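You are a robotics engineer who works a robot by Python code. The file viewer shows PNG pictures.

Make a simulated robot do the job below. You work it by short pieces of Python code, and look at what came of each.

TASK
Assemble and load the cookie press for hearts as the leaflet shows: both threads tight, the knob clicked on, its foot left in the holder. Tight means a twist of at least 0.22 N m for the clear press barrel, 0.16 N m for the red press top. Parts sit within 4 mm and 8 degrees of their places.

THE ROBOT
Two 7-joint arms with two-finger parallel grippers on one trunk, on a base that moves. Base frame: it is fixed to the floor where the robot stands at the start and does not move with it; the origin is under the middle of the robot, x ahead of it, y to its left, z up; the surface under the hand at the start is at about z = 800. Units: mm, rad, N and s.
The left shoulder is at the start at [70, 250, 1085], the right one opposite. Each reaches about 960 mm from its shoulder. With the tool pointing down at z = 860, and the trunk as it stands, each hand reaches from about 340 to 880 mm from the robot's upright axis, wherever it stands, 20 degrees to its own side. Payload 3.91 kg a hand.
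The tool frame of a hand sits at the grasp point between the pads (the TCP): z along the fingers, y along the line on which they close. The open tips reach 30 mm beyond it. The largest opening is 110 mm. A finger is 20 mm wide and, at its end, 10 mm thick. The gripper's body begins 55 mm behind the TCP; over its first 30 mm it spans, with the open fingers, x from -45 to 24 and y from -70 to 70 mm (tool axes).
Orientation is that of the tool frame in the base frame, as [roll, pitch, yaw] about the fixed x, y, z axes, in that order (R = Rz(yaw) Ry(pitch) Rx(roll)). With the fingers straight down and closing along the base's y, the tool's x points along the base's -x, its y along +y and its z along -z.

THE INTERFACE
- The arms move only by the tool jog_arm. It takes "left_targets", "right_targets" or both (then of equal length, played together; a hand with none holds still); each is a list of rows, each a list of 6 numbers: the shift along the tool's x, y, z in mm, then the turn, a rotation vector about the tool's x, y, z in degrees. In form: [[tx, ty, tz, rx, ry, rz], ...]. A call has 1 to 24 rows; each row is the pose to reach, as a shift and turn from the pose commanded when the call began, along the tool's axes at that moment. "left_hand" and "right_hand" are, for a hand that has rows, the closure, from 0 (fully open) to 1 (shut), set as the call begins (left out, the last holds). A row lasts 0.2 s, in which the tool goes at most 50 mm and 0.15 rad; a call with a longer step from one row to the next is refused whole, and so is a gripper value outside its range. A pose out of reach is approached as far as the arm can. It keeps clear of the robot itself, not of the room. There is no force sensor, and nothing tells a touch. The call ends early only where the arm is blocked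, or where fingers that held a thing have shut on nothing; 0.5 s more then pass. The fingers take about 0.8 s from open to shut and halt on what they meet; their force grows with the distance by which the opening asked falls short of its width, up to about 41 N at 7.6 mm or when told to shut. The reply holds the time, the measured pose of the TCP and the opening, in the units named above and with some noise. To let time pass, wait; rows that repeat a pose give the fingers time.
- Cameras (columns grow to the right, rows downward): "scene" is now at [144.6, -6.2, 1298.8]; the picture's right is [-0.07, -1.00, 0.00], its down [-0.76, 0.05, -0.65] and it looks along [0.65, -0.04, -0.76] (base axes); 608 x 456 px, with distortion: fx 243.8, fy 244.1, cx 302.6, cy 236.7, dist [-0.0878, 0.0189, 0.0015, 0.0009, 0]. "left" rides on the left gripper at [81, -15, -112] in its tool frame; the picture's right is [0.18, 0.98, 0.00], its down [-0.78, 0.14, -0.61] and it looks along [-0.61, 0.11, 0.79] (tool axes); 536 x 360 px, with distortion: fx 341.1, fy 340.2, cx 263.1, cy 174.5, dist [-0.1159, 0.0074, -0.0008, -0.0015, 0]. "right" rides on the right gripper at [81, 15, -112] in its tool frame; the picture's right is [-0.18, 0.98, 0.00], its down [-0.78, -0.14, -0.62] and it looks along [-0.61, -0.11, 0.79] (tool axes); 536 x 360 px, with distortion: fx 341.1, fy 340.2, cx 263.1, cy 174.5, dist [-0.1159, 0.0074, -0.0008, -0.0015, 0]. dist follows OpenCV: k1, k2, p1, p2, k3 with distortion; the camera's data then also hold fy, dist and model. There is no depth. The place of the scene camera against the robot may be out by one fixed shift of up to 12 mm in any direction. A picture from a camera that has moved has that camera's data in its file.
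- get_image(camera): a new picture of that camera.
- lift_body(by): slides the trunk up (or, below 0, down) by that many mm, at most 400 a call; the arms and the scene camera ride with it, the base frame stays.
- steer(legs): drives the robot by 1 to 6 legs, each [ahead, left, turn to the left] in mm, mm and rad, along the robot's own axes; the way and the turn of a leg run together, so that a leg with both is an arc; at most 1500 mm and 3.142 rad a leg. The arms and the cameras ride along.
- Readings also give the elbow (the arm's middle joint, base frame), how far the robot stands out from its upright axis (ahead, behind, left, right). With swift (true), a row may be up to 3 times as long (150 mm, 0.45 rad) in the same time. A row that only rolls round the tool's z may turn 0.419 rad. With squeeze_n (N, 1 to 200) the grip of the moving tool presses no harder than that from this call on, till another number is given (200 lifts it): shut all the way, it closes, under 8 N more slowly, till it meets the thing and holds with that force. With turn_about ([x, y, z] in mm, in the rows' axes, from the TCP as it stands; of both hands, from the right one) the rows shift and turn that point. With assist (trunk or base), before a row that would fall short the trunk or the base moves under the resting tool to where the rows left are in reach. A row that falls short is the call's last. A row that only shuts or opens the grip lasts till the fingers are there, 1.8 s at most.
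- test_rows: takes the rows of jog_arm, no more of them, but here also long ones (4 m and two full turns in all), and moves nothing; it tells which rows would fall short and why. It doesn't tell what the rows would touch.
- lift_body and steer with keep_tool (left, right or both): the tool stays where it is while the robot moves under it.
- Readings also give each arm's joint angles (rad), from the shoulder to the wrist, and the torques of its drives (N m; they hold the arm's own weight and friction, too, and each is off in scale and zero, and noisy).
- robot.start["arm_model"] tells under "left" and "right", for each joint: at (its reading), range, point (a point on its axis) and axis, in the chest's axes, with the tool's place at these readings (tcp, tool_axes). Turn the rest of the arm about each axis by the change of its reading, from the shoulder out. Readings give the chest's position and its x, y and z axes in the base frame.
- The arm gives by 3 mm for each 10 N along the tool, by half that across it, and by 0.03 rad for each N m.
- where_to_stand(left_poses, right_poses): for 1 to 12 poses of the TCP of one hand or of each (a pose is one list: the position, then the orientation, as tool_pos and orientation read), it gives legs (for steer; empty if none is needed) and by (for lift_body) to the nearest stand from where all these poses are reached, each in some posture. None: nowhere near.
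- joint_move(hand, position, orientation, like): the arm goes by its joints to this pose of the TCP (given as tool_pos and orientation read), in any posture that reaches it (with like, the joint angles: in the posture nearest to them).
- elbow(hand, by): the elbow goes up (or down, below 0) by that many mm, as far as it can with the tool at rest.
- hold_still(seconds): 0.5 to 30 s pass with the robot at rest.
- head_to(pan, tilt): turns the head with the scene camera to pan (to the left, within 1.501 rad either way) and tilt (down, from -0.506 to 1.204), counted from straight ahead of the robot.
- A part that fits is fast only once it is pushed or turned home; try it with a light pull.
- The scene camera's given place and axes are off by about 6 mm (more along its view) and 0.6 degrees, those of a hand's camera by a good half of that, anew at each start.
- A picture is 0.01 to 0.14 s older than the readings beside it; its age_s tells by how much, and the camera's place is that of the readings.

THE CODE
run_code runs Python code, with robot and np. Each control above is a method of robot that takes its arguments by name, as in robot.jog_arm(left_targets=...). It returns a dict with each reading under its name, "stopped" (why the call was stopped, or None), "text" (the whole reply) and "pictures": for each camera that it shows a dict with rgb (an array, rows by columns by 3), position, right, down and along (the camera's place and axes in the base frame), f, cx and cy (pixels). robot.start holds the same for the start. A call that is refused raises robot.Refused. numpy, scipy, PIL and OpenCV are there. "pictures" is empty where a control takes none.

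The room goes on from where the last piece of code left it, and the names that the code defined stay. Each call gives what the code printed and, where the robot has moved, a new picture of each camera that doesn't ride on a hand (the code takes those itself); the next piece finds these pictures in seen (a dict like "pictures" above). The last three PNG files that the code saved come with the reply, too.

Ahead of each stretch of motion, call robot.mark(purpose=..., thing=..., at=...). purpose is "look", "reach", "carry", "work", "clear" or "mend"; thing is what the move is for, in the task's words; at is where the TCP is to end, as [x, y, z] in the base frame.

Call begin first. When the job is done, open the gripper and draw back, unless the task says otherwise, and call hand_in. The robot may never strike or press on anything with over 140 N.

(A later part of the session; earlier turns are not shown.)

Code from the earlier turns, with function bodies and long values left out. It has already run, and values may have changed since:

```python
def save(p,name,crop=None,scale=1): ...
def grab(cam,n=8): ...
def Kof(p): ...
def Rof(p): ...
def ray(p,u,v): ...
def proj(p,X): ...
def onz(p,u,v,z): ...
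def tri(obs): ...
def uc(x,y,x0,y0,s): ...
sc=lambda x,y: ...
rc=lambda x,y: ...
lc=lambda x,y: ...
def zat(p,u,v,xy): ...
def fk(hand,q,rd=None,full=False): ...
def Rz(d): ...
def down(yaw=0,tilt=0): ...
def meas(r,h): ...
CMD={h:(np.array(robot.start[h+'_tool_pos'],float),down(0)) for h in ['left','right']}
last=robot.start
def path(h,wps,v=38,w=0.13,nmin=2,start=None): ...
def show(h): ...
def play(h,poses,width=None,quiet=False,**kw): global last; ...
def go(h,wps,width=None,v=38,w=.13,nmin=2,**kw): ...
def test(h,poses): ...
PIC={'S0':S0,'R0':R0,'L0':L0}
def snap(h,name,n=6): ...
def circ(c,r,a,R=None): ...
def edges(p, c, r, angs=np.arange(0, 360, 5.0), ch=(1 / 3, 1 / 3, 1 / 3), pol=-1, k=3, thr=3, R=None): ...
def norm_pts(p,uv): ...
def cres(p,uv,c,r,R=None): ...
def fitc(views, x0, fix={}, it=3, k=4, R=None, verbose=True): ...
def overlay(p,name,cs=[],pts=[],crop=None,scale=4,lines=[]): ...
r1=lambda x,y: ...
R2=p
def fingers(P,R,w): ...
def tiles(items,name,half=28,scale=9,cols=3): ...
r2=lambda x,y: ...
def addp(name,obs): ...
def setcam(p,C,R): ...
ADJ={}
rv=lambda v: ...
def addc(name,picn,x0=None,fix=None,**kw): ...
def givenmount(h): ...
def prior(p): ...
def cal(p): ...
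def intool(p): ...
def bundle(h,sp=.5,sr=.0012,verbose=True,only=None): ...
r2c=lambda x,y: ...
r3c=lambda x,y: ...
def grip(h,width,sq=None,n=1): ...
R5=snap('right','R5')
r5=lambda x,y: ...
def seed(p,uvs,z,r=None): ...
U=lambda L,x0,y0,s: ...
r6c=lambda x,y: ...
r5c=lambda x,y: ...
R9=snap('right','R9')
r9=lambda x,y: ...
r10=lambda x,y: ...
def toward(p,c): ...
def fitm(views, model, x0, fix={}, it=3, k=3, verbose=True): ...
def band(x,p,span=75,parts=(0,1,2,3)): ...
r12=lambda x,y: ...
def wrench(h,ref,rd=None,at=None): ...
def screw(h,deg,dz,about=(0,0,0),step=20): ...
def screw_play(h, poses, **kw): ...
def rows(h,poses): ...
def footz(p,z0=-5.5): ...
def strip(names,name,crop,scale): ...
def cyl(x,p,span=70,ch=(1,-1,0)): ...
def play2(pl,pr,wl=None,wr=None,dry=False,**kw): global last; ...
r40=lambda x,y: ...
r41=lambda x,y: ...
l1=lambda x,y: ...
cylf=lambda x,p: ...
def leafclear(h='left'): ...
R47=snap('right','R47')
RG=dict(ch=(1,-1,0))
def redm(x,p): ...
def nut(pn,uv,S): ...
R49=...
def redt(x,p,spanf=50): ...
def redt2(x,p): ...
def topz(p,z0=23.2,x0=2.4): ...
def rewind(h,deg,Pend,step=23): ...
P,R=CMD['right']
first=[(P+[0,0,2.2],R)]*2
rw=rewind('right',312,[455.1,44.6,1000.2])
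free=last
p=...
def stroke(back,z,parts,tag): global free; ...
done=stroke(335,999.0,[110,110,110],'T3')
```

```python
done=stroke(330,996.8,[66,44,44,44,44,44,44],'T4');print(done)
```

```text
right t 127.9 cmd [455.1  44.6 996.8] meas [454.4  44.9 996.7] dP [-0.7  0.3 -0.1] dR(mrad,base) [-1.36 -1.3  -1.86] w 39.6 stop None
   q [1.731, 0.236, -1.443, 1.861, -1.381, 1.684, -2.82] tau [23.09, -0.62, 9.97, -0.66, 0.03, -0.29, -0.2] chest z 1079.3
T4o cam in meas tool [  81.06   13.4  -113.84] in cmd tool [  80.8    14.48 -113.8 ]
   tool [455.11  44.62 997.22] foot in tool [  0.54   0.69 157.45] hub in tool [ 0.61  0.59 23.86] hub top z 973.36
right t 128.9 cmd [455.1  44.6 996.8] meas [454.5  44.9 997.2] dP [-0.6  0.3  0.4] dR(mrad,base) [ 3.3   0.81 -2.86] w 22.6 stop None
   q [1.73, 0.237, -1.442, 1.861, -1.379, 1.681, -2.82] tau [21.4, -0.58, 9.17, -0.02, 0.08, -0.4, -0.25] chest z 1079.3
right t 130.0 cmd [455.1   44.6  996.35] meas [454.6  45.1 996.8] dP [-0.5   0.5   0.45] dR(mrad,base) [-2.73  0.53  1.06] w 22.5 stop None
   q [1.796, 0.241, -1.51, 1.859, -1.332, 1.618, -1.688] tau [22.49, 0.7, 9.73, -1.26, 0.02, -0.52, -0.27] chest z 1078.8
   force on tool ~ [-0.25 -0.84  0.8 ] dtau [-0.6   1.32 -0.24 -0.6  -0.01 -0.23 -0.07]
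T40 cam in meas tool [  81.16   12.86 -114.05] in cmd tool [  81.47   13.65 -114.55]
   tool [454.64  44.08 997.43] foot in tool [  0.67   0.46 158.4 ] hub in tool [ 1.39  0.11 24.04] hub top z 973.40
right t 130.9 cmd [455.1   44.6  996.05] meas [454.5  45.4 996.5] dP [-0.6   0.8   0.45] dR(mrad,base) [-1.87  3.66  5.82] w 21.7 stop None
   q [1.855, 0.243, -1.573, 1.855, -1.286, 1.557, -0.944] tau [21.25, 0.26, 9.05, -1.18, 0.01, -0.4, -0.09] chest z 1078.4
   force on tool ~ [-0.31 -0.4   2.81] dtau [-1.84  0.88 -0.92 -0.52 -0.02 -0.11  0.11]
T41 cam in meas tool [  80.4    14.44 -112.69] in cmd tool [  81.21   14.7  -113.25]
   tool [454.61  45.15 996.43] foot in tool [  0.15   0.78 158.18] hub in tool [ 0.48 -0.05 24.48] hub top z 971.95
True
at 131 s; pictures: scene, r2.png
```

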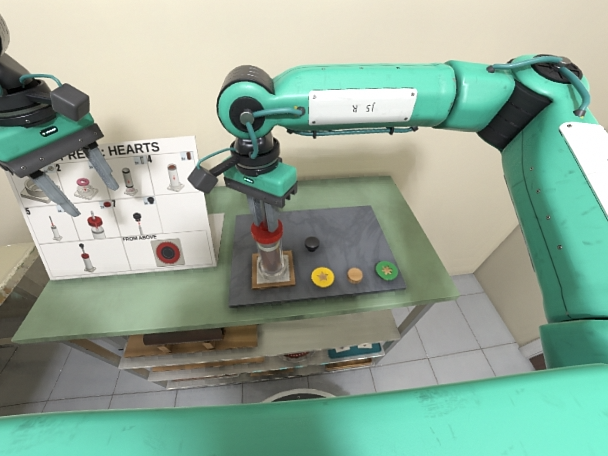

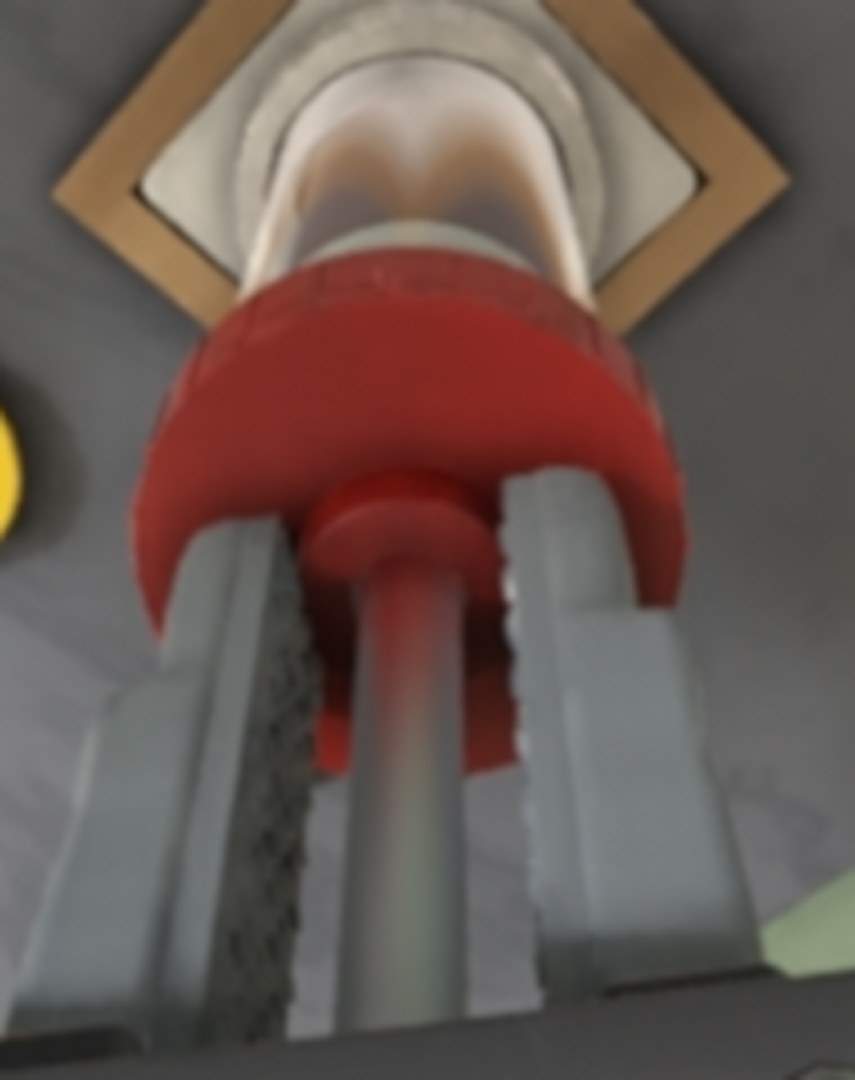

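```python
play('right',screw('right',14,-.05,(0,0,0),7))
wrench('right',free,at=[0,0,40]);p=snap('right','T5');topz(p,24.5,0)
strip(['T41','T5'],'a.png',(190,40,330,185),5)
```

```text
right t 131.8 cmd [455.1  44.6 996. ] meas [453.9  45.3 997.5] dP [-1.2  0.7  1.5] dR(mrad,base) [-2.42  2.66 12.17] w 21.9 stop None
   q [1.873, 0.241, -1.592, 1.859, -1.279, 1.539, -0.705] tau [21.39, 0.23, 9.21, -1.79, 0.26, -0.28, 0.12] chest z 1078.4
   force on tool ~ [0.52 0.15 1.7 ] dtau [-1.7   0.85 -0.76 -1.13  0.23  0.01  0.32]
T5 cam in meas tool [  80.8    15.1  -111.85] in cmd tool [  82.31   14.1  -113.3 ]
   tool [454.13  45.36 997.06] foot in tool [  0.16   0.5  157.83] hub in tool [-0.43 -0.04 24.94] hub top z 972.12
at 132 s; pictures: scene, a.png
```

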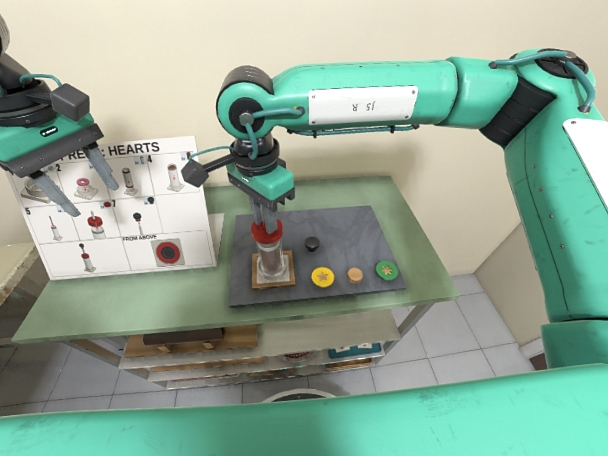

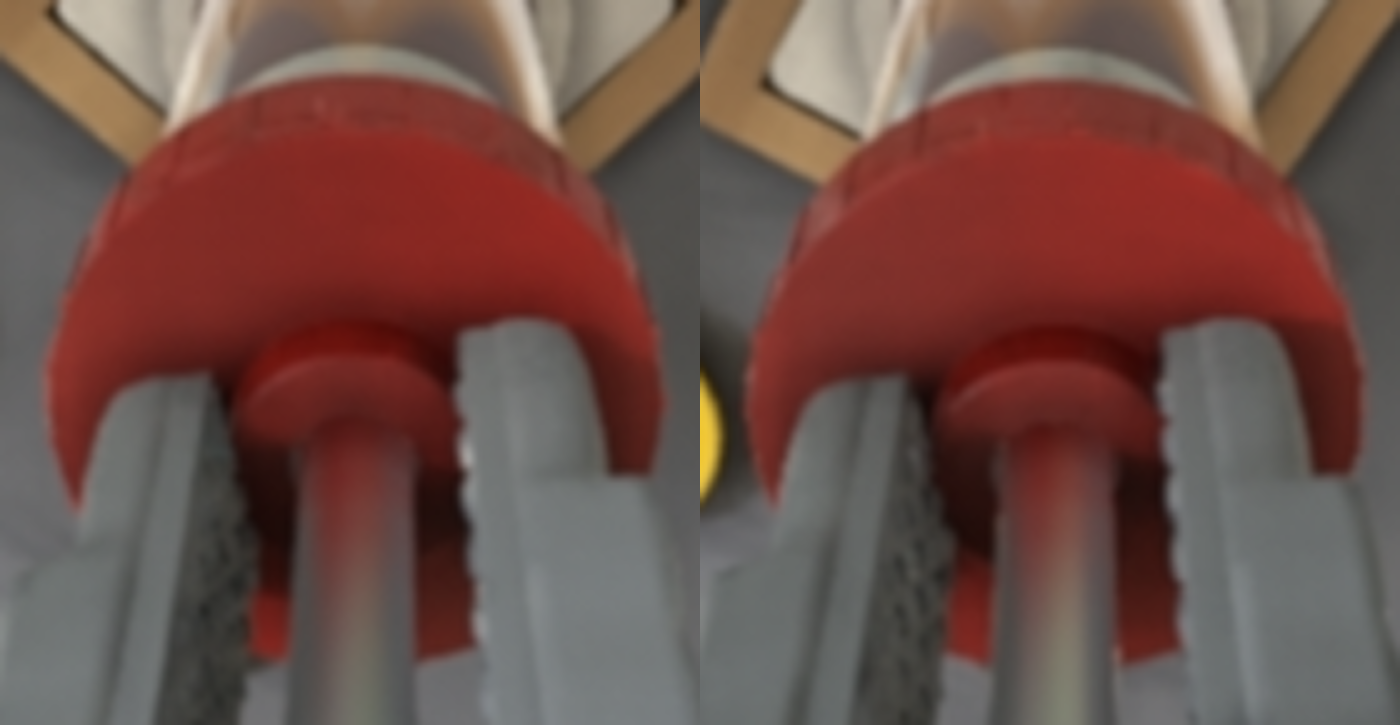

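```python
robot.mark(purpose='clear',thing='red press top',at=[480,15,1030])
P,R=CMD['right']
ps=[(P,R)]*2+path('right',[([456,43.5,1022],None),([484,12,1034],down(-44)),([512,-52,1010],down(-10)),([512,-52,905],down(-10))],v=34)
t=robot.test_rows(right_targets=rows('right',ps));print(len(ps),t['text'])
print(np.array([R.T@(np.array([454.5,45,1050.5])-P) for P,R in ps]))
if t['text'].startswith('every row'):
    grip('right',56)
    robot.mark(purpose='reach',thing='knob',at=[512,-52,860])
    play('right',ps[2:],squeeze_n=200)
    K1=snap('right','K1');save(K1,'r.png',None,2.5)
    bk3=tiles([(p,proj(cal(p),[512,-52,832])[0]) for p in [K1,R2,R5,R9,R49,PIC['R16']]],'t.png',half=38,scale=6)
```

```text
13 every row is in reach
[[   0.7    -0.18  -54.5 ]
 [   0.7    -0.18  -54.5 ]
 [   1.15   -0.16  -37.91]
 [  16.87   -0.1   -20.89]
 [  50.05    7.07  -16.62]
 [  67.8    24.58  -18.76]
 [  78.97   46.18  -23.36]
 [  81.56   67.54  -30.14]
 [  75.38   83.63  -38.79]
 [  73.47   85.54  -56.25]
 [  73.47   85.54  -91.46]
 [  73.47   85.54 -129.2 ]
 [  73.47   85.54 -145.5 ]]
right t 132.3 cmd [455.1  44.6 996. ] meas [453.9  45.3 997.5] dP [-1.2  0.7  1.5] dR(mrad,base) [-3.15  2.    2.16] w 56.1 stop None
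   q [1.873, 0.239, -1.592, 1.857, -1.278, 1.541, -0.696] tau [22.73, 0.15, 9.33, -2.26, 0.05, -0.31, -0.19] chest z 1078.4
right t 135.2 cmd [512. -52. 905.] meas [512.5 -53.9 904.8] dP [ 0.5 -1.9 -0.2] dR(mrad,base) [-2.21  2.41  4.94] w 56.1 stop None
   q [1.669, 0.48, -1.635, 1.901, -1.496, 1.525, -1.553] tau [22.71, -0.96, 9.95, 0.11, 0.07, -0.35, -0.3] chest z 1078.6
K1 cam in meas tool [  81.18   15.06 -113.38] in cmd tool [  80.21   13.17 -113.3 ]
at 135 s; pictures: scene, r.png, t.png
```

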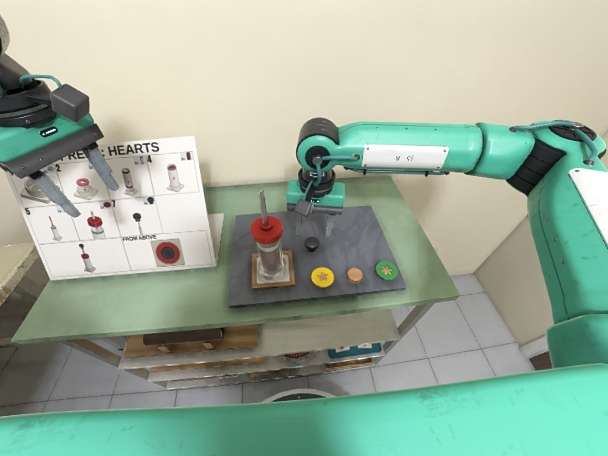

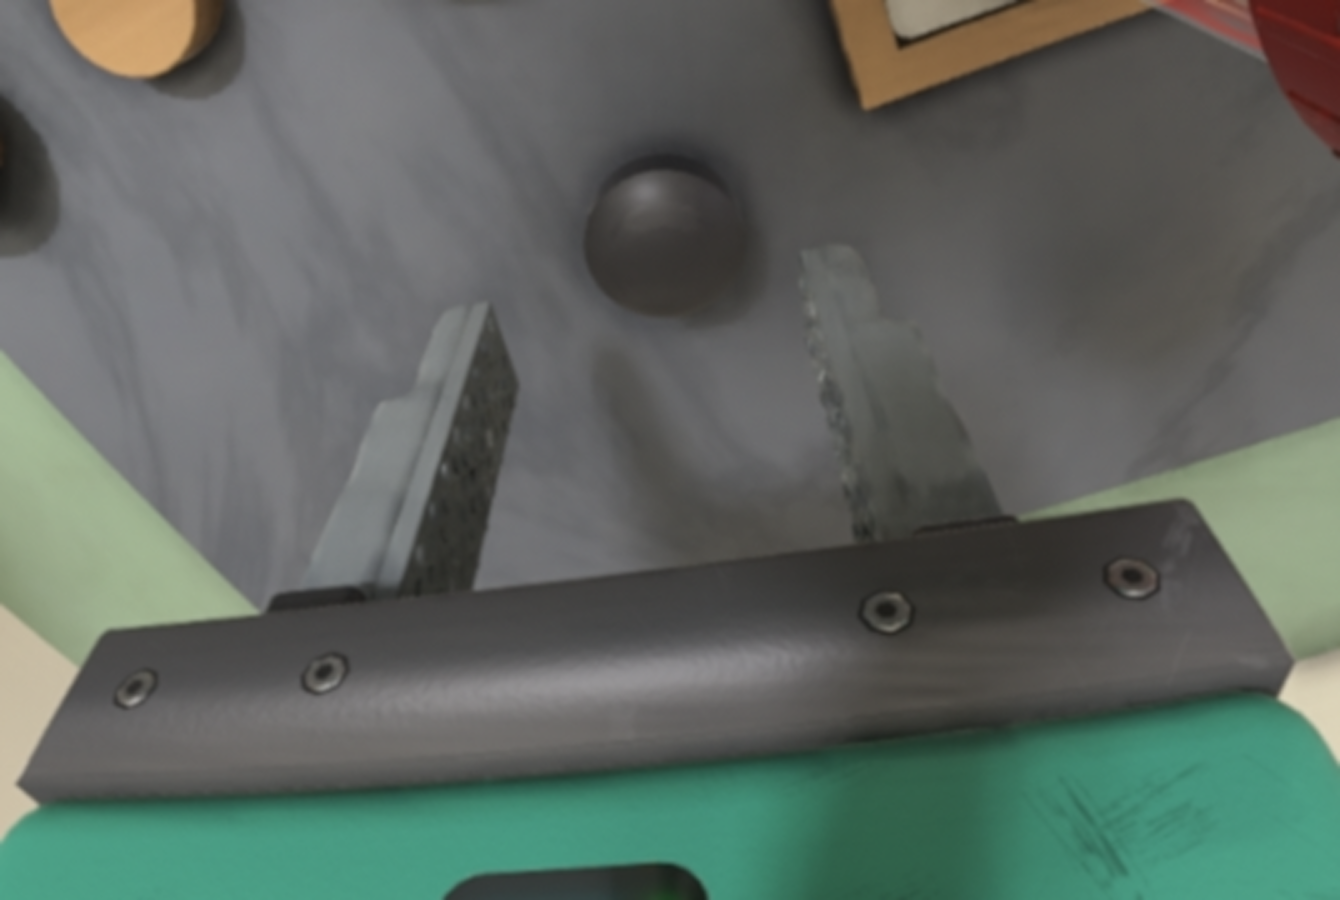

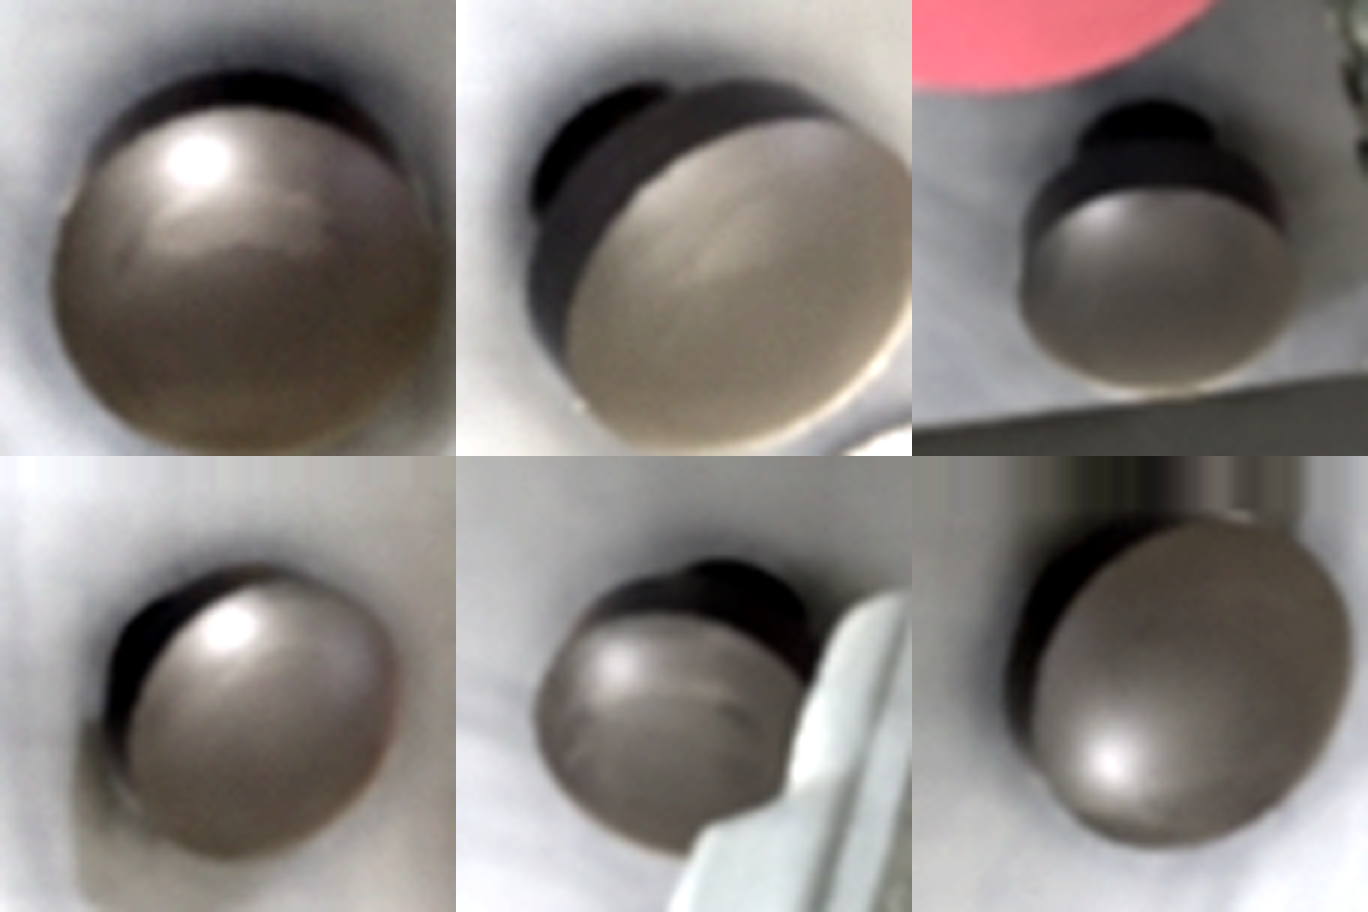

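```python
def knobm(x,p):
    a=toward(p,x);c=lambda z:[x[0],x[1],z]
    return [(c(x[2]),x[3],dict(angs=a+np.arange(-50,51,5.),pol=-1,thr=1.5)),(c(x[2]),x[3],dict(angs=a+180+np.arange(-80,81,5.),pol=1,thr=1.5)),(c(x[4]),x[3],dict(angs=a+np.r_[np.arange(-80,-35,5.),np.arange(40,81,5.)],pol=1,thr=1.5))]
V=[cal(K1),ADJ['R2'],ADJ['R5'],ADJ['R9'],cal(PIC['R16'])]
KN,E=fitm(V,knobm,[512,-52,842,18,832],k=4)
for i,n in [(0,'a.png'),(2,'b.png')]:
    u,v=proj(V[i],[512,-52,835])[0].astype(int)
    overlay(V[i],n,[KN[:4],[KN[0],KN[1],KN[4],KN[3]],[KN[0],KN[1],815.4,10]],E[i],crop=(u-45,v-45,u+45,v+45),scale=8)
k1,_=fitm(V[:1],knobm,KN,{2:KN[2],3:KN[3]},k=2);print(prior(K1)[0])
```

```text
fit [513.72 -51.77 841.85  17.73 832.2 ] n [[21, 27, 14], [21, 33, 18], [21, 33, 18], [21, 33, 17], [20, 27, 9]] rms 0.61 med 0.33
fit [513.59 -51.78 841.85  17.73 831.97] n [[21, 28, 14]] rms 0.56 med 0.26
[512.41 -53.8  905.12]
at 135 s; pictures: a.png, b.png
```

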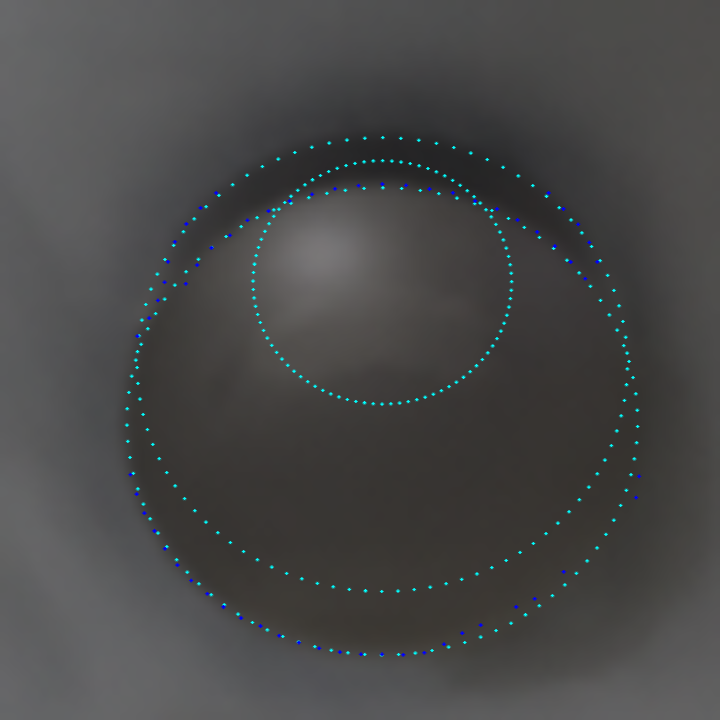

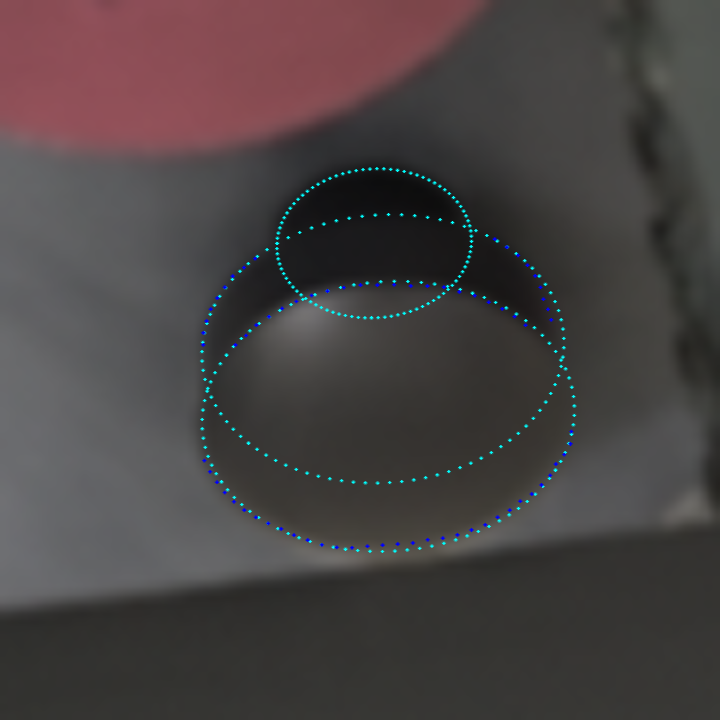

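```python
go('right',[([513.3,-50.3,853.5],None)],v=25,width=50)
grip('right',0,41)
K2=snap('right','K2');P,R=prior(K2);print(P)
knt=lambda x,p:[(x[:3],x[3],dict(angs=np.arange(-50,66,4.),pol=-1,thr=1.5)),(x[:3],x[3],dict(angs=np.arange(135,240,4.),pol=1,thr=1.5))]
k2,E=fitm([intool(K2)],knt,[0,0,P[2]-841.85,17.73],{2:P[2]-841.85},k=4)
overlay(intool(K2),'a.png',[k2],E[0],crop=(190,60,330,200),scale=6)
ps=path('right',[([513,-50,1050],None),([495,-28,1102],None),([462,6,1106],None)],v=45)
t=robot.test_rows(right_targets=rows('right',ps));print(len(ps),t['text'])
if t['text'].startswith('every row') and 31<last['right_width']<37:
    robot.mark(purpose='carry',thing='knob',at=[455,45,1090])
    play('right',ps)
    K3=snap('right','K3');save(K3,'r.png',None,2.5)
    k3,E=fitm([intool(K3)],knt,k2,{2:k2[2]},k=3)
    bk4=tiles([(K3,proj(cal(K3),[454.7,45,1046])[0])],'t.png',half=28,scale=12,cols=1)
```

```text
right t 136.3 cmd [513.3 -50.3 853.5] meas [513.5 -49.9 853.3] dP [ 0.2  0.4 -0.2] dR(mrad,base) [-4.01  3.74  4.95] w 50.1 stop None
   q [1.604, 0.461, -1.698, 1.887, -1.578, 1.456, -1.546] tau [22.72, -1.05, 9.62, 0.76, -0.03, -0.48, -0.3] chest z 1079.4
right t 137.3 cmd [513.3 -50.3 853.5] meas [513.1 -50.2 853.7] dP [-0.2  0.1  0.2] dR(mrad,base) [-2.55  0.44  4.94] w 34.4 stop None
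   q [1.604, 0.464, -1.698, 1.89, -1.58, 1.456, -1.545] tau [23.88, -1.03, 9.79, 1.09, -0.05, -0.43, -0.23] chest z 1079.4
K2 cam in meas tool [  80.58   15.23 -113.04] in cmd tool [  80.87   15.19 -113.2 ]
[513.25 -50.06 853.8 ]
fit [-0.65  0.15 11.95 17.56] n [[25, 27]] rms 0.39 med 0.16
9 every row is in reach
right t 139.5 cmd [ 462.    6. 1106.] meas [ 461.6    7.8 1108.1] dP [-0.4  1.8  2.1] dR(mrad,base) [-2.55  0.44  4.94] w 34.4 stop None
   q [1.969, 0.319, -1.433, 1.787, -1.143, 1.735, -1.44] tau [21.23, 0.92, 9.55, -2.76, 0.02, -0.49, -0.27] chest z 1078.7
K3 cam in meas tool [  80.41   14.86 -110.84] in cmd tool [  81.19   16.45 -112.9 ]
fit [-1.14  0.   11.95 18.  ] n [[25, 27]] rms 0.16 med 0.06
at 140 s; pictures: scene, a.png, r.png, t.png
```

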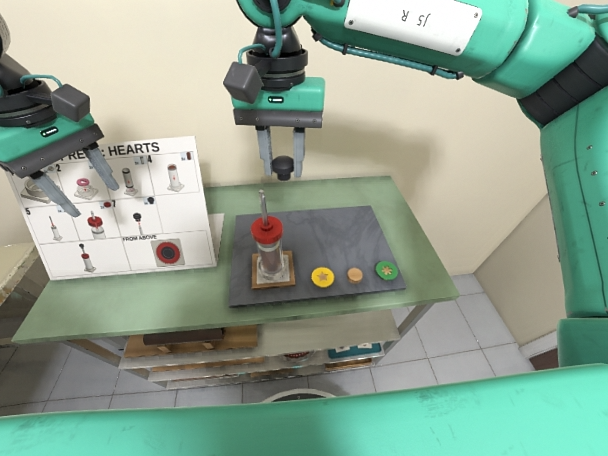

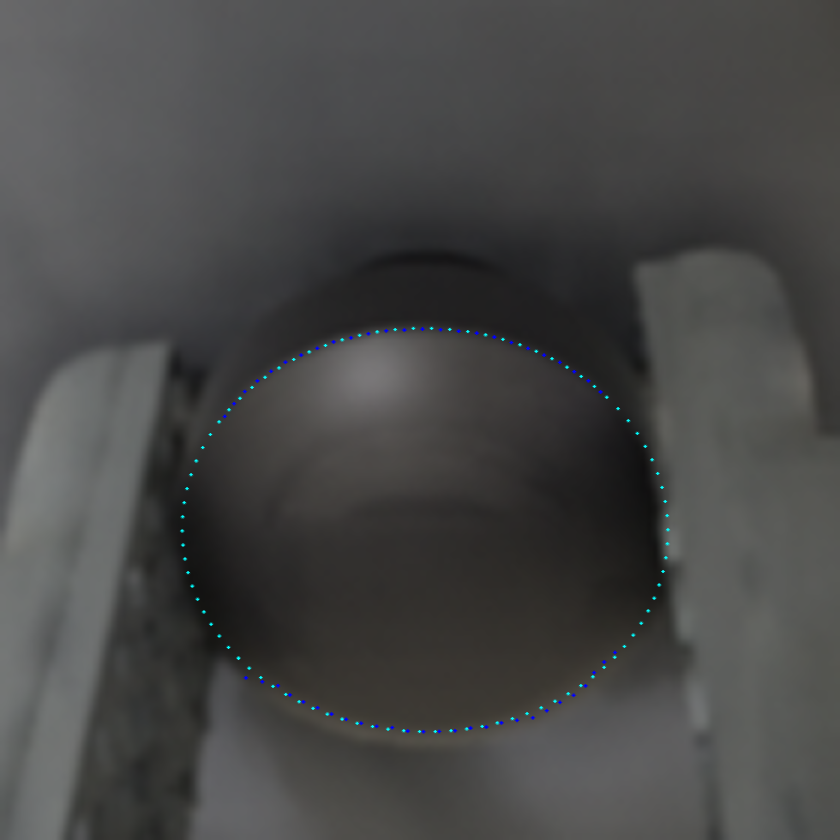

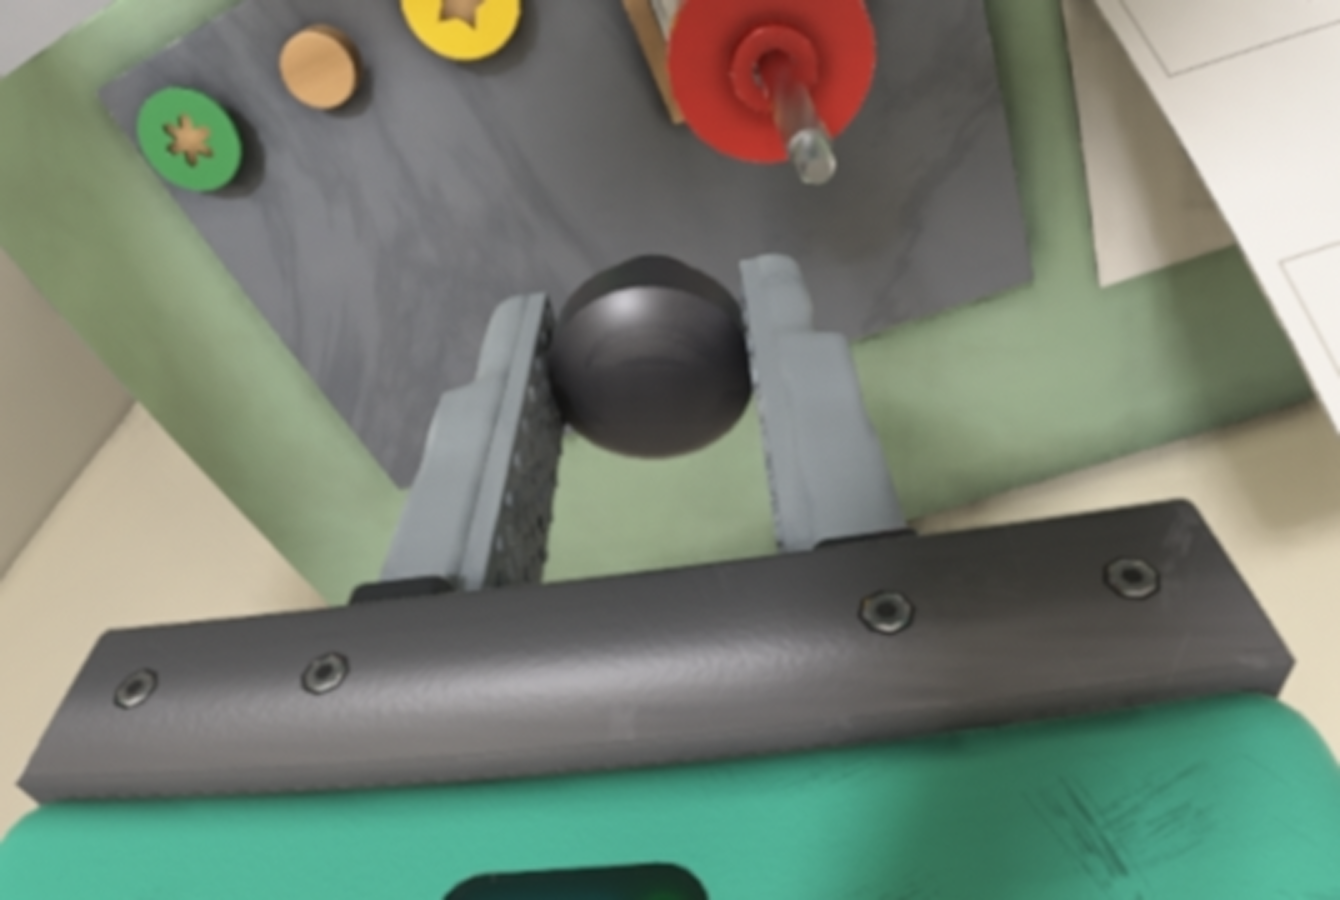

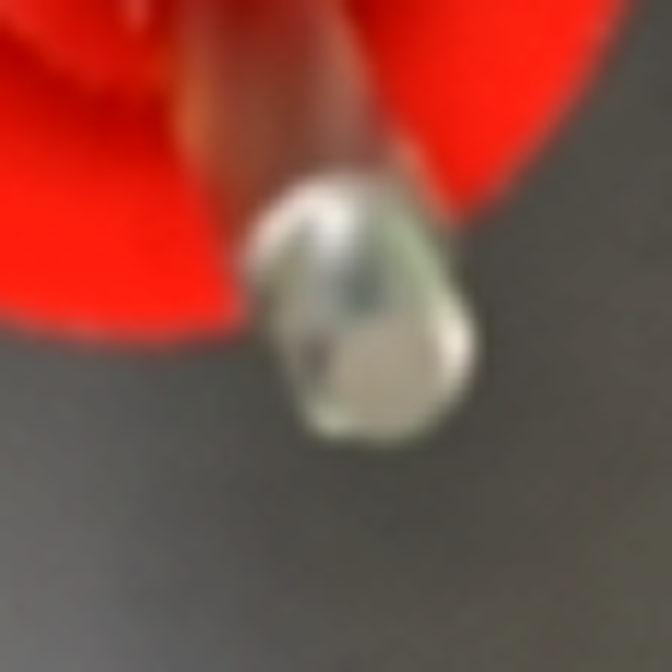

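```python
A=cal(K3);tipB=onz(A,*bk4(389,377)[1:],1050.5);P,R=A['tool']
rB,E=fitc([(A,dict(angs=np.r_[np.arange(-100,5,4),np.arange(35,100,4)],**RG))],[454.7,45,964,29.9],{2:964},k=3)
print('tip',tipB,'tool',P,'err',P-CMD['right'][0],'shoulder',zat(intool(R47),*uc(418,951,190,0,6),(-1.2+5,.8)),zat(intool(R47),*uc(418,1114,190,0,6),(-1.2,0)))
KA=np.array([-1.0,.05,38.4]);d=tipB-(P+R@KA);C=CMD['right'][0];print(d)
go('right',[(C+[d[0]*.9,d[1]*.9,-5],None),(C+d+[0,0,2.5],None)],v=18)
free=last
K4=snap('right','K4');A=cal(K4);P,R=A['tool']
r4,E=fitc([(A,dict(angs=np.r_[np.arange(60,270,4)],**RG))],rB,{2:964,3:rB[3]},k=3)
tip4=tipB+np.r_[r4[:2]-rB[:2],0];print('tip - socket',tip4-(P+R@KA),'by readings only',tipB-(P+R@KA))
overlay(A,'r.png',[r4],E,crop=(190,0,340,190),scale=5.5)
save(grab('scene'),'s.png',(225,130,305,250),8)
```

```text
fit [454.25  45.64 964.    29.77] n [42] rms 0.13 med 0.07
tip [ 454.58   46.16 1050.5 ] tool [ 461.81    7.73 1107.11] err [-0.19  1.73  1.11] shoulder [ 3.83  0.66 -0.34] [ -1.17  -0.15 -11.16]
[ -8.19  38.65 -18.21]
right t 140.7 cmd [ 453.81   44.65 1090.29] meas [ 453.8   45.5 1092. ] dP [-0.01  0.85  1.71] dR(mrad,base) [-2.55  0.44  4.94] w 34.4 stop None
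   q [1.951, 0.232, -1.443, 1.763, -1.166, 1.7, -1.389] tau [21.38, 1.58, 9.11, -2.44, -0.04, -0.45, -0.28] chest z 1078.7
K4 cam in meas tool [  81.27   13.38 -113.44] in cmd tool [  81.5    14.12 -115.11]
fit [454.12  45.13 964.    29.77] n [50] rms 0.97 med 0.44
tip - socket [-0.06  1.04 -3.44] by readings only [ 0.07  1.55 -3.44]
at 141 s; pictures: scene, r.png, s.png
```

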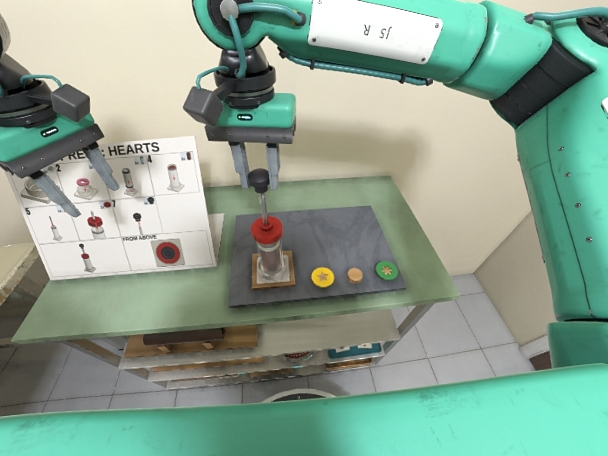

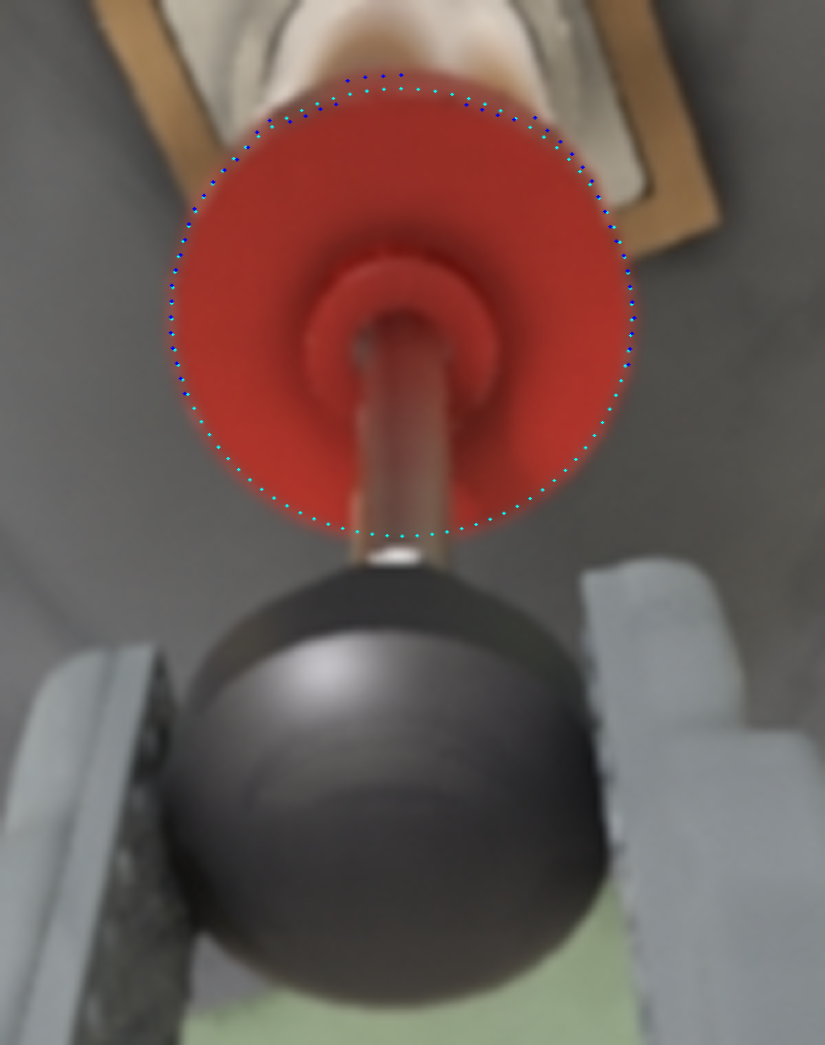

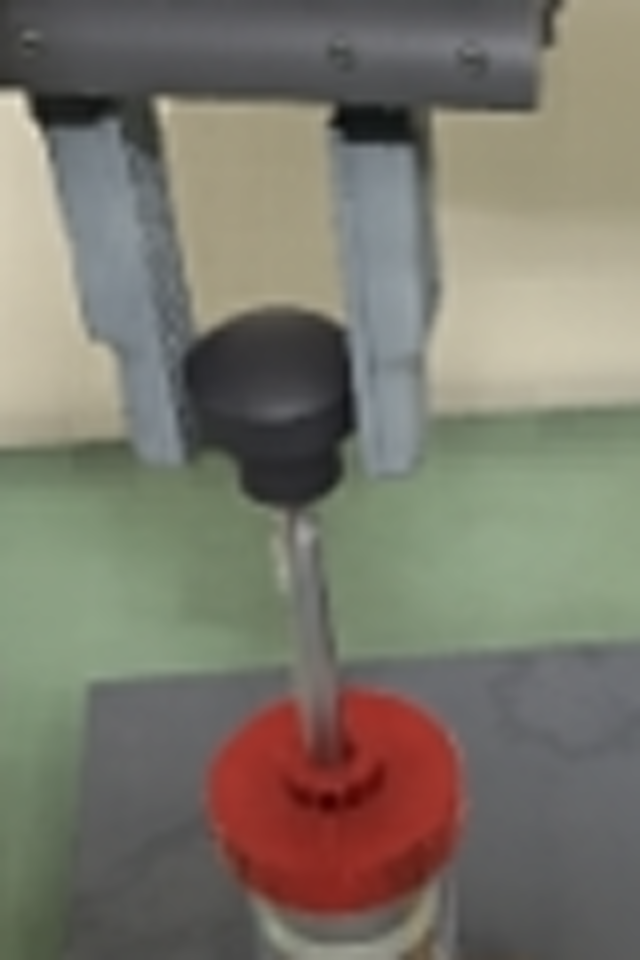

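```python
robot.mark(purpose='work',thing='knob',at=[454,45.5,1077])
C=CMD['right'][0]
def kstate(name):
    p=snap('right',name);P,R=prior(p);T=intool(p)
    k,_=fitm([T],knt,k3,{0:k3[0],3:k3[3]},k=4,verbose=False)
    r,_=fitc([(T,dict(angs=np.r_[np.arange(-115,-50,3),np.arange(70,130,3)],**RG))],[-1,0,P[2]-964,29.77],{3:29.77},k=3,verbose=False)
    print('   tool',P,'knob rim in tool',k[:3],'red top in tool',r[:3],'knob bottom z %.1f'%(P[2]-k[2]-26.45));return p
go('right',[(C+[0,.8,-2.5],None),(C+[0,.8,-13],None)],v=5)
F=wrench('right',free,at=[0,0,35]);p=kstate('K5')
save(p,'r.png',(190,0,340,190),5);save(grab('scene'),'s.png',(225,130,305,250),8)
```

```text
right t 141.8 cmd [ 453.81   45.45 1077.29] meas [ 453.1   47.4 1079. ] dP [-0.71  1.95  1.71] dR(mrad,base) [-2.55  0.44  4.94] w 34.4 stop None
   q [1.934, 0.232, -1.456, 1.778, -1.183, 1.684, -1.382] tau [22.07, 1.1, 9.17, -2.13, 0.03, -0.37, -0.24] chest z 1078.8
   force on tool ~ [ 0.4   0.32 -0.43] dtau [ 0.69 -0.48  0.06  0.31  0.07  0.08  0.04]
K5 cam in meas tool [  78.51   13.25 -111.93] in cmd tool [  79.62   14.96 -113.61]
   tool [ 454.16   46.43 1078.58] knob rim in tool [-1.14  0.08 12.  ] red top in tool [ -1.27  -0.09 114.55] knob bottom z 1040.1
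at 142 s; pictures: scene, r.png, s.png
```

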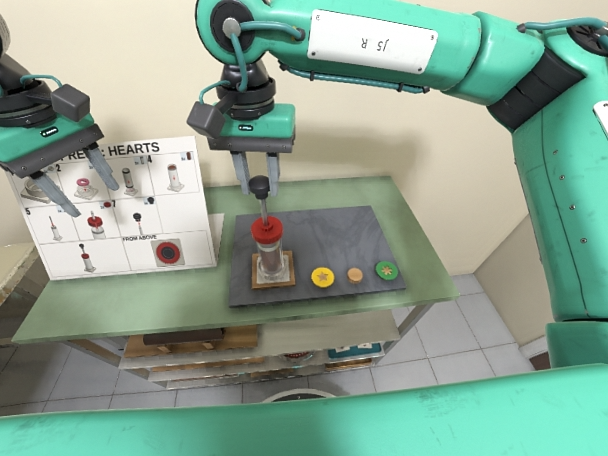

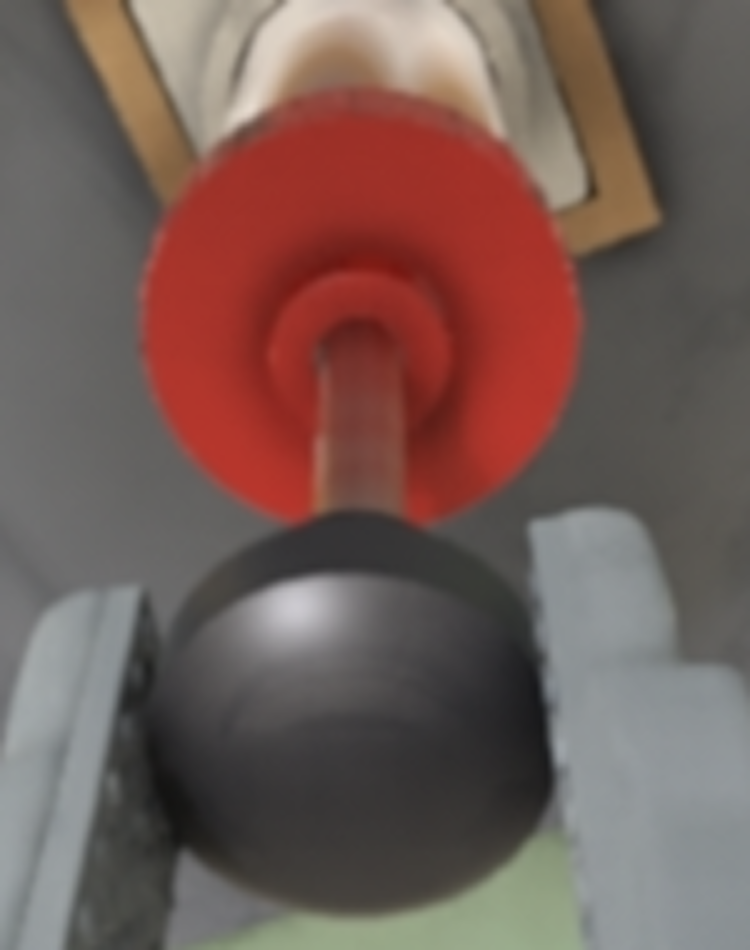

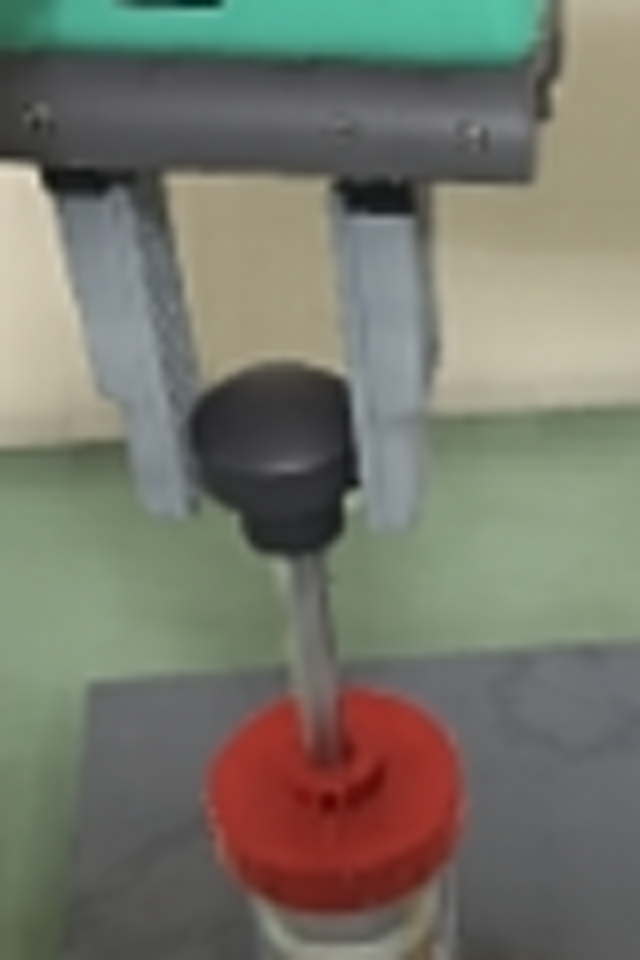

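```python
free=last;C=CMD['right'][0]
go('right',[(C+[0,0,-7],None)],v=3)
F=wrench('right',free,at=[0,0,35]);p=kstate('K6')
save(p,'r.png',(190,0,340,190),5);S6=grab('scene');save(S6,'s.png',(225,150,305,290),7)
```

```text
right t 142.8 cmd [ 453.81   45.45 1070.29] meas [ 453.3   45.5 1077.5] dP [-0.51  0.05  7.21] dR(mrad,base) [-0.58  0.1   4.94] w 34.4 stop None
   q [1.941, 0.234, -1.468, 1.777, -1.182, 1.672, -1.388] tau [15.43, -1.12, 3.59, -0.42, -0.17, -0.57, -0.28] chest z 1079.1
   force on tool ~ [-0.98 -0.98 16.34] dtau [-6.64 -2.22 -5.58  1.71 -0.2  -0.2  -0.04]
K6 cam in meas tool [  81.03   13.96 -113.01] in cmd tool [  81.61   13.59 -120.21]
   tool [ 453.16   45.11 1077.6 ] knob rim in tool [-1.14  0.08 11.99] red top in tool [ -0.7   -0.36 113.29] knob bottom z 1039.2
at 143 s; pictures: scene, r.png, s.png
```

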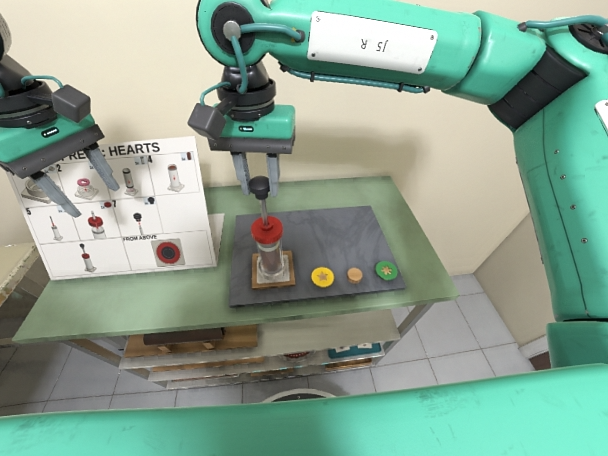

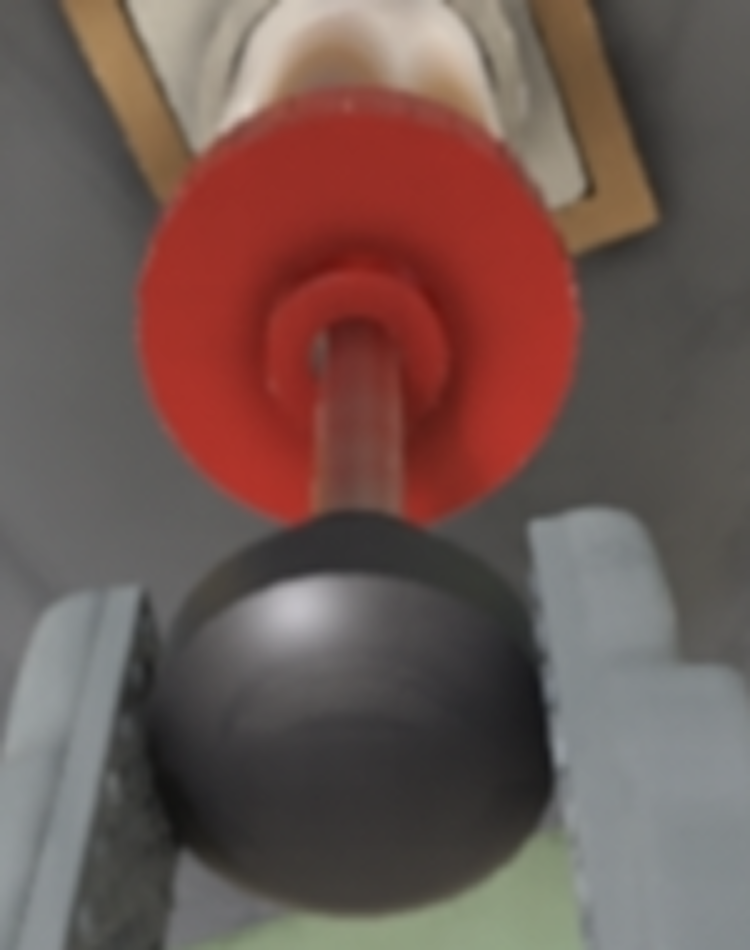

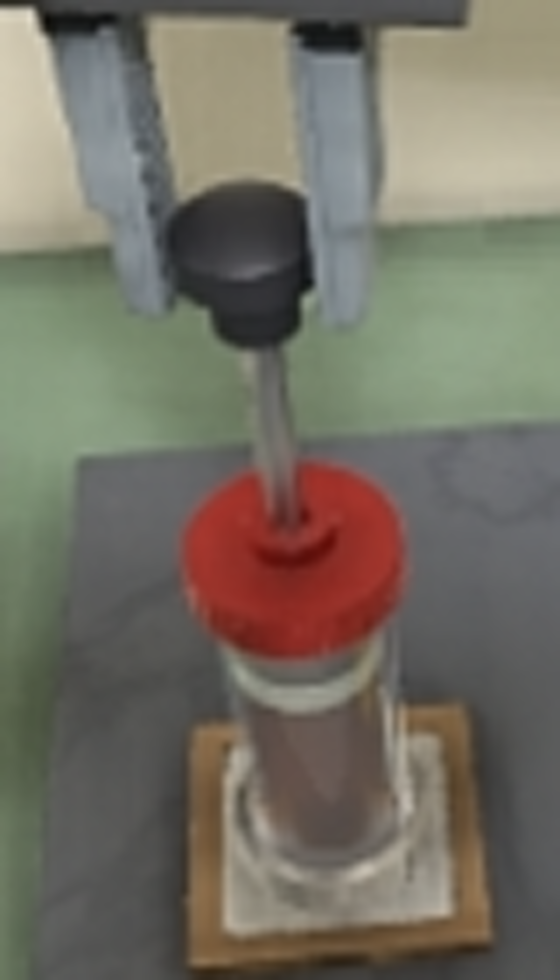

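```python
C=CMD['right'][0]
go('right',[(C+[0,0,-4],None)],v=3)
F=wrench('right',free,at=[0,0,35]);p=kstate('K7');S7=grab('scene')
go('right',[([C[0],C[1],1083],None)],v=7)
F=wrench('right',free,at=[0,0,35]);p=kstate('K8');S8=grab('scene')
PIC['S7']=dict(S7,cam='scene');PIC['S8']=dict(S8,cam='scene');PIC['S6']=dict(S6,cam='scene')
strip(['S6','S7','S8'],'s.png',(238,168,298,290),8)
```

```text
right t 143.5 cmd [ 453.81   45.45 1066.29] meas [ 453.8   45.7 1077.9] dP [-0.01  0.25 11.61] dR(mrad,base) [ 1.05 -3.23  2.94] w 34.4 stop None
   q [1.939, 0.234, -1.468, 1.778, -1.185, 1.672, -1.386] tau [11.22, -2.28, 0.29, 1.55, -0.03, -0.73, -0.2] chest z 1079.2
   force on tool ~ [-0.37 -1.66 26.68] dtau [-10.85  -3.38  -8.88   3.68  -0.06  -0.36   0.04]
K7 cam in meas tool [  81.87   14.25 -112.52] in cmd tool [  82.31   14.08 -123.91]
   tool [ 453.34   45.48 1077.81] knob rim in tool [-1.14  0.08 11.98] red top in tool [ -0.87  -0.4  113.23] knob bottom z 1039.4
right t 144.6 cmd [ 453.81   45.45 1083.  ] meas [ 454.4   44.4 1084.6] dP [ 0.59 -1.05  1.6 ] dR(mrad,base) [-1.74 -0.71  3.94] w 34.4 stop None
   q [1.948, 0.234, -1.459, 1.772, -1.173, 1.684, -1.389] tau [21.86, 1.29, 9.67, -2.64, 0.04, -0.34, -0.28] chest z 1078.4
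   force on tool ~ [-0.03  0.1  -1.12] dtau [-0.21  0.19  0.5  -0.51  0.01  0.03 -0.04]
K8 cam in meas tool [  80.96   15.08 -111.51] in cmd tool [  80.37   14.01 -113.  ]
   tool [ 454.36   44.49 1083.95] knob rim in tool [-1.14  0.03 11.96] red top in tool [ -0.88   0.39 119.7 ] knob bottom z 1045.5
at 145 s; pictures: scene, s.png
```

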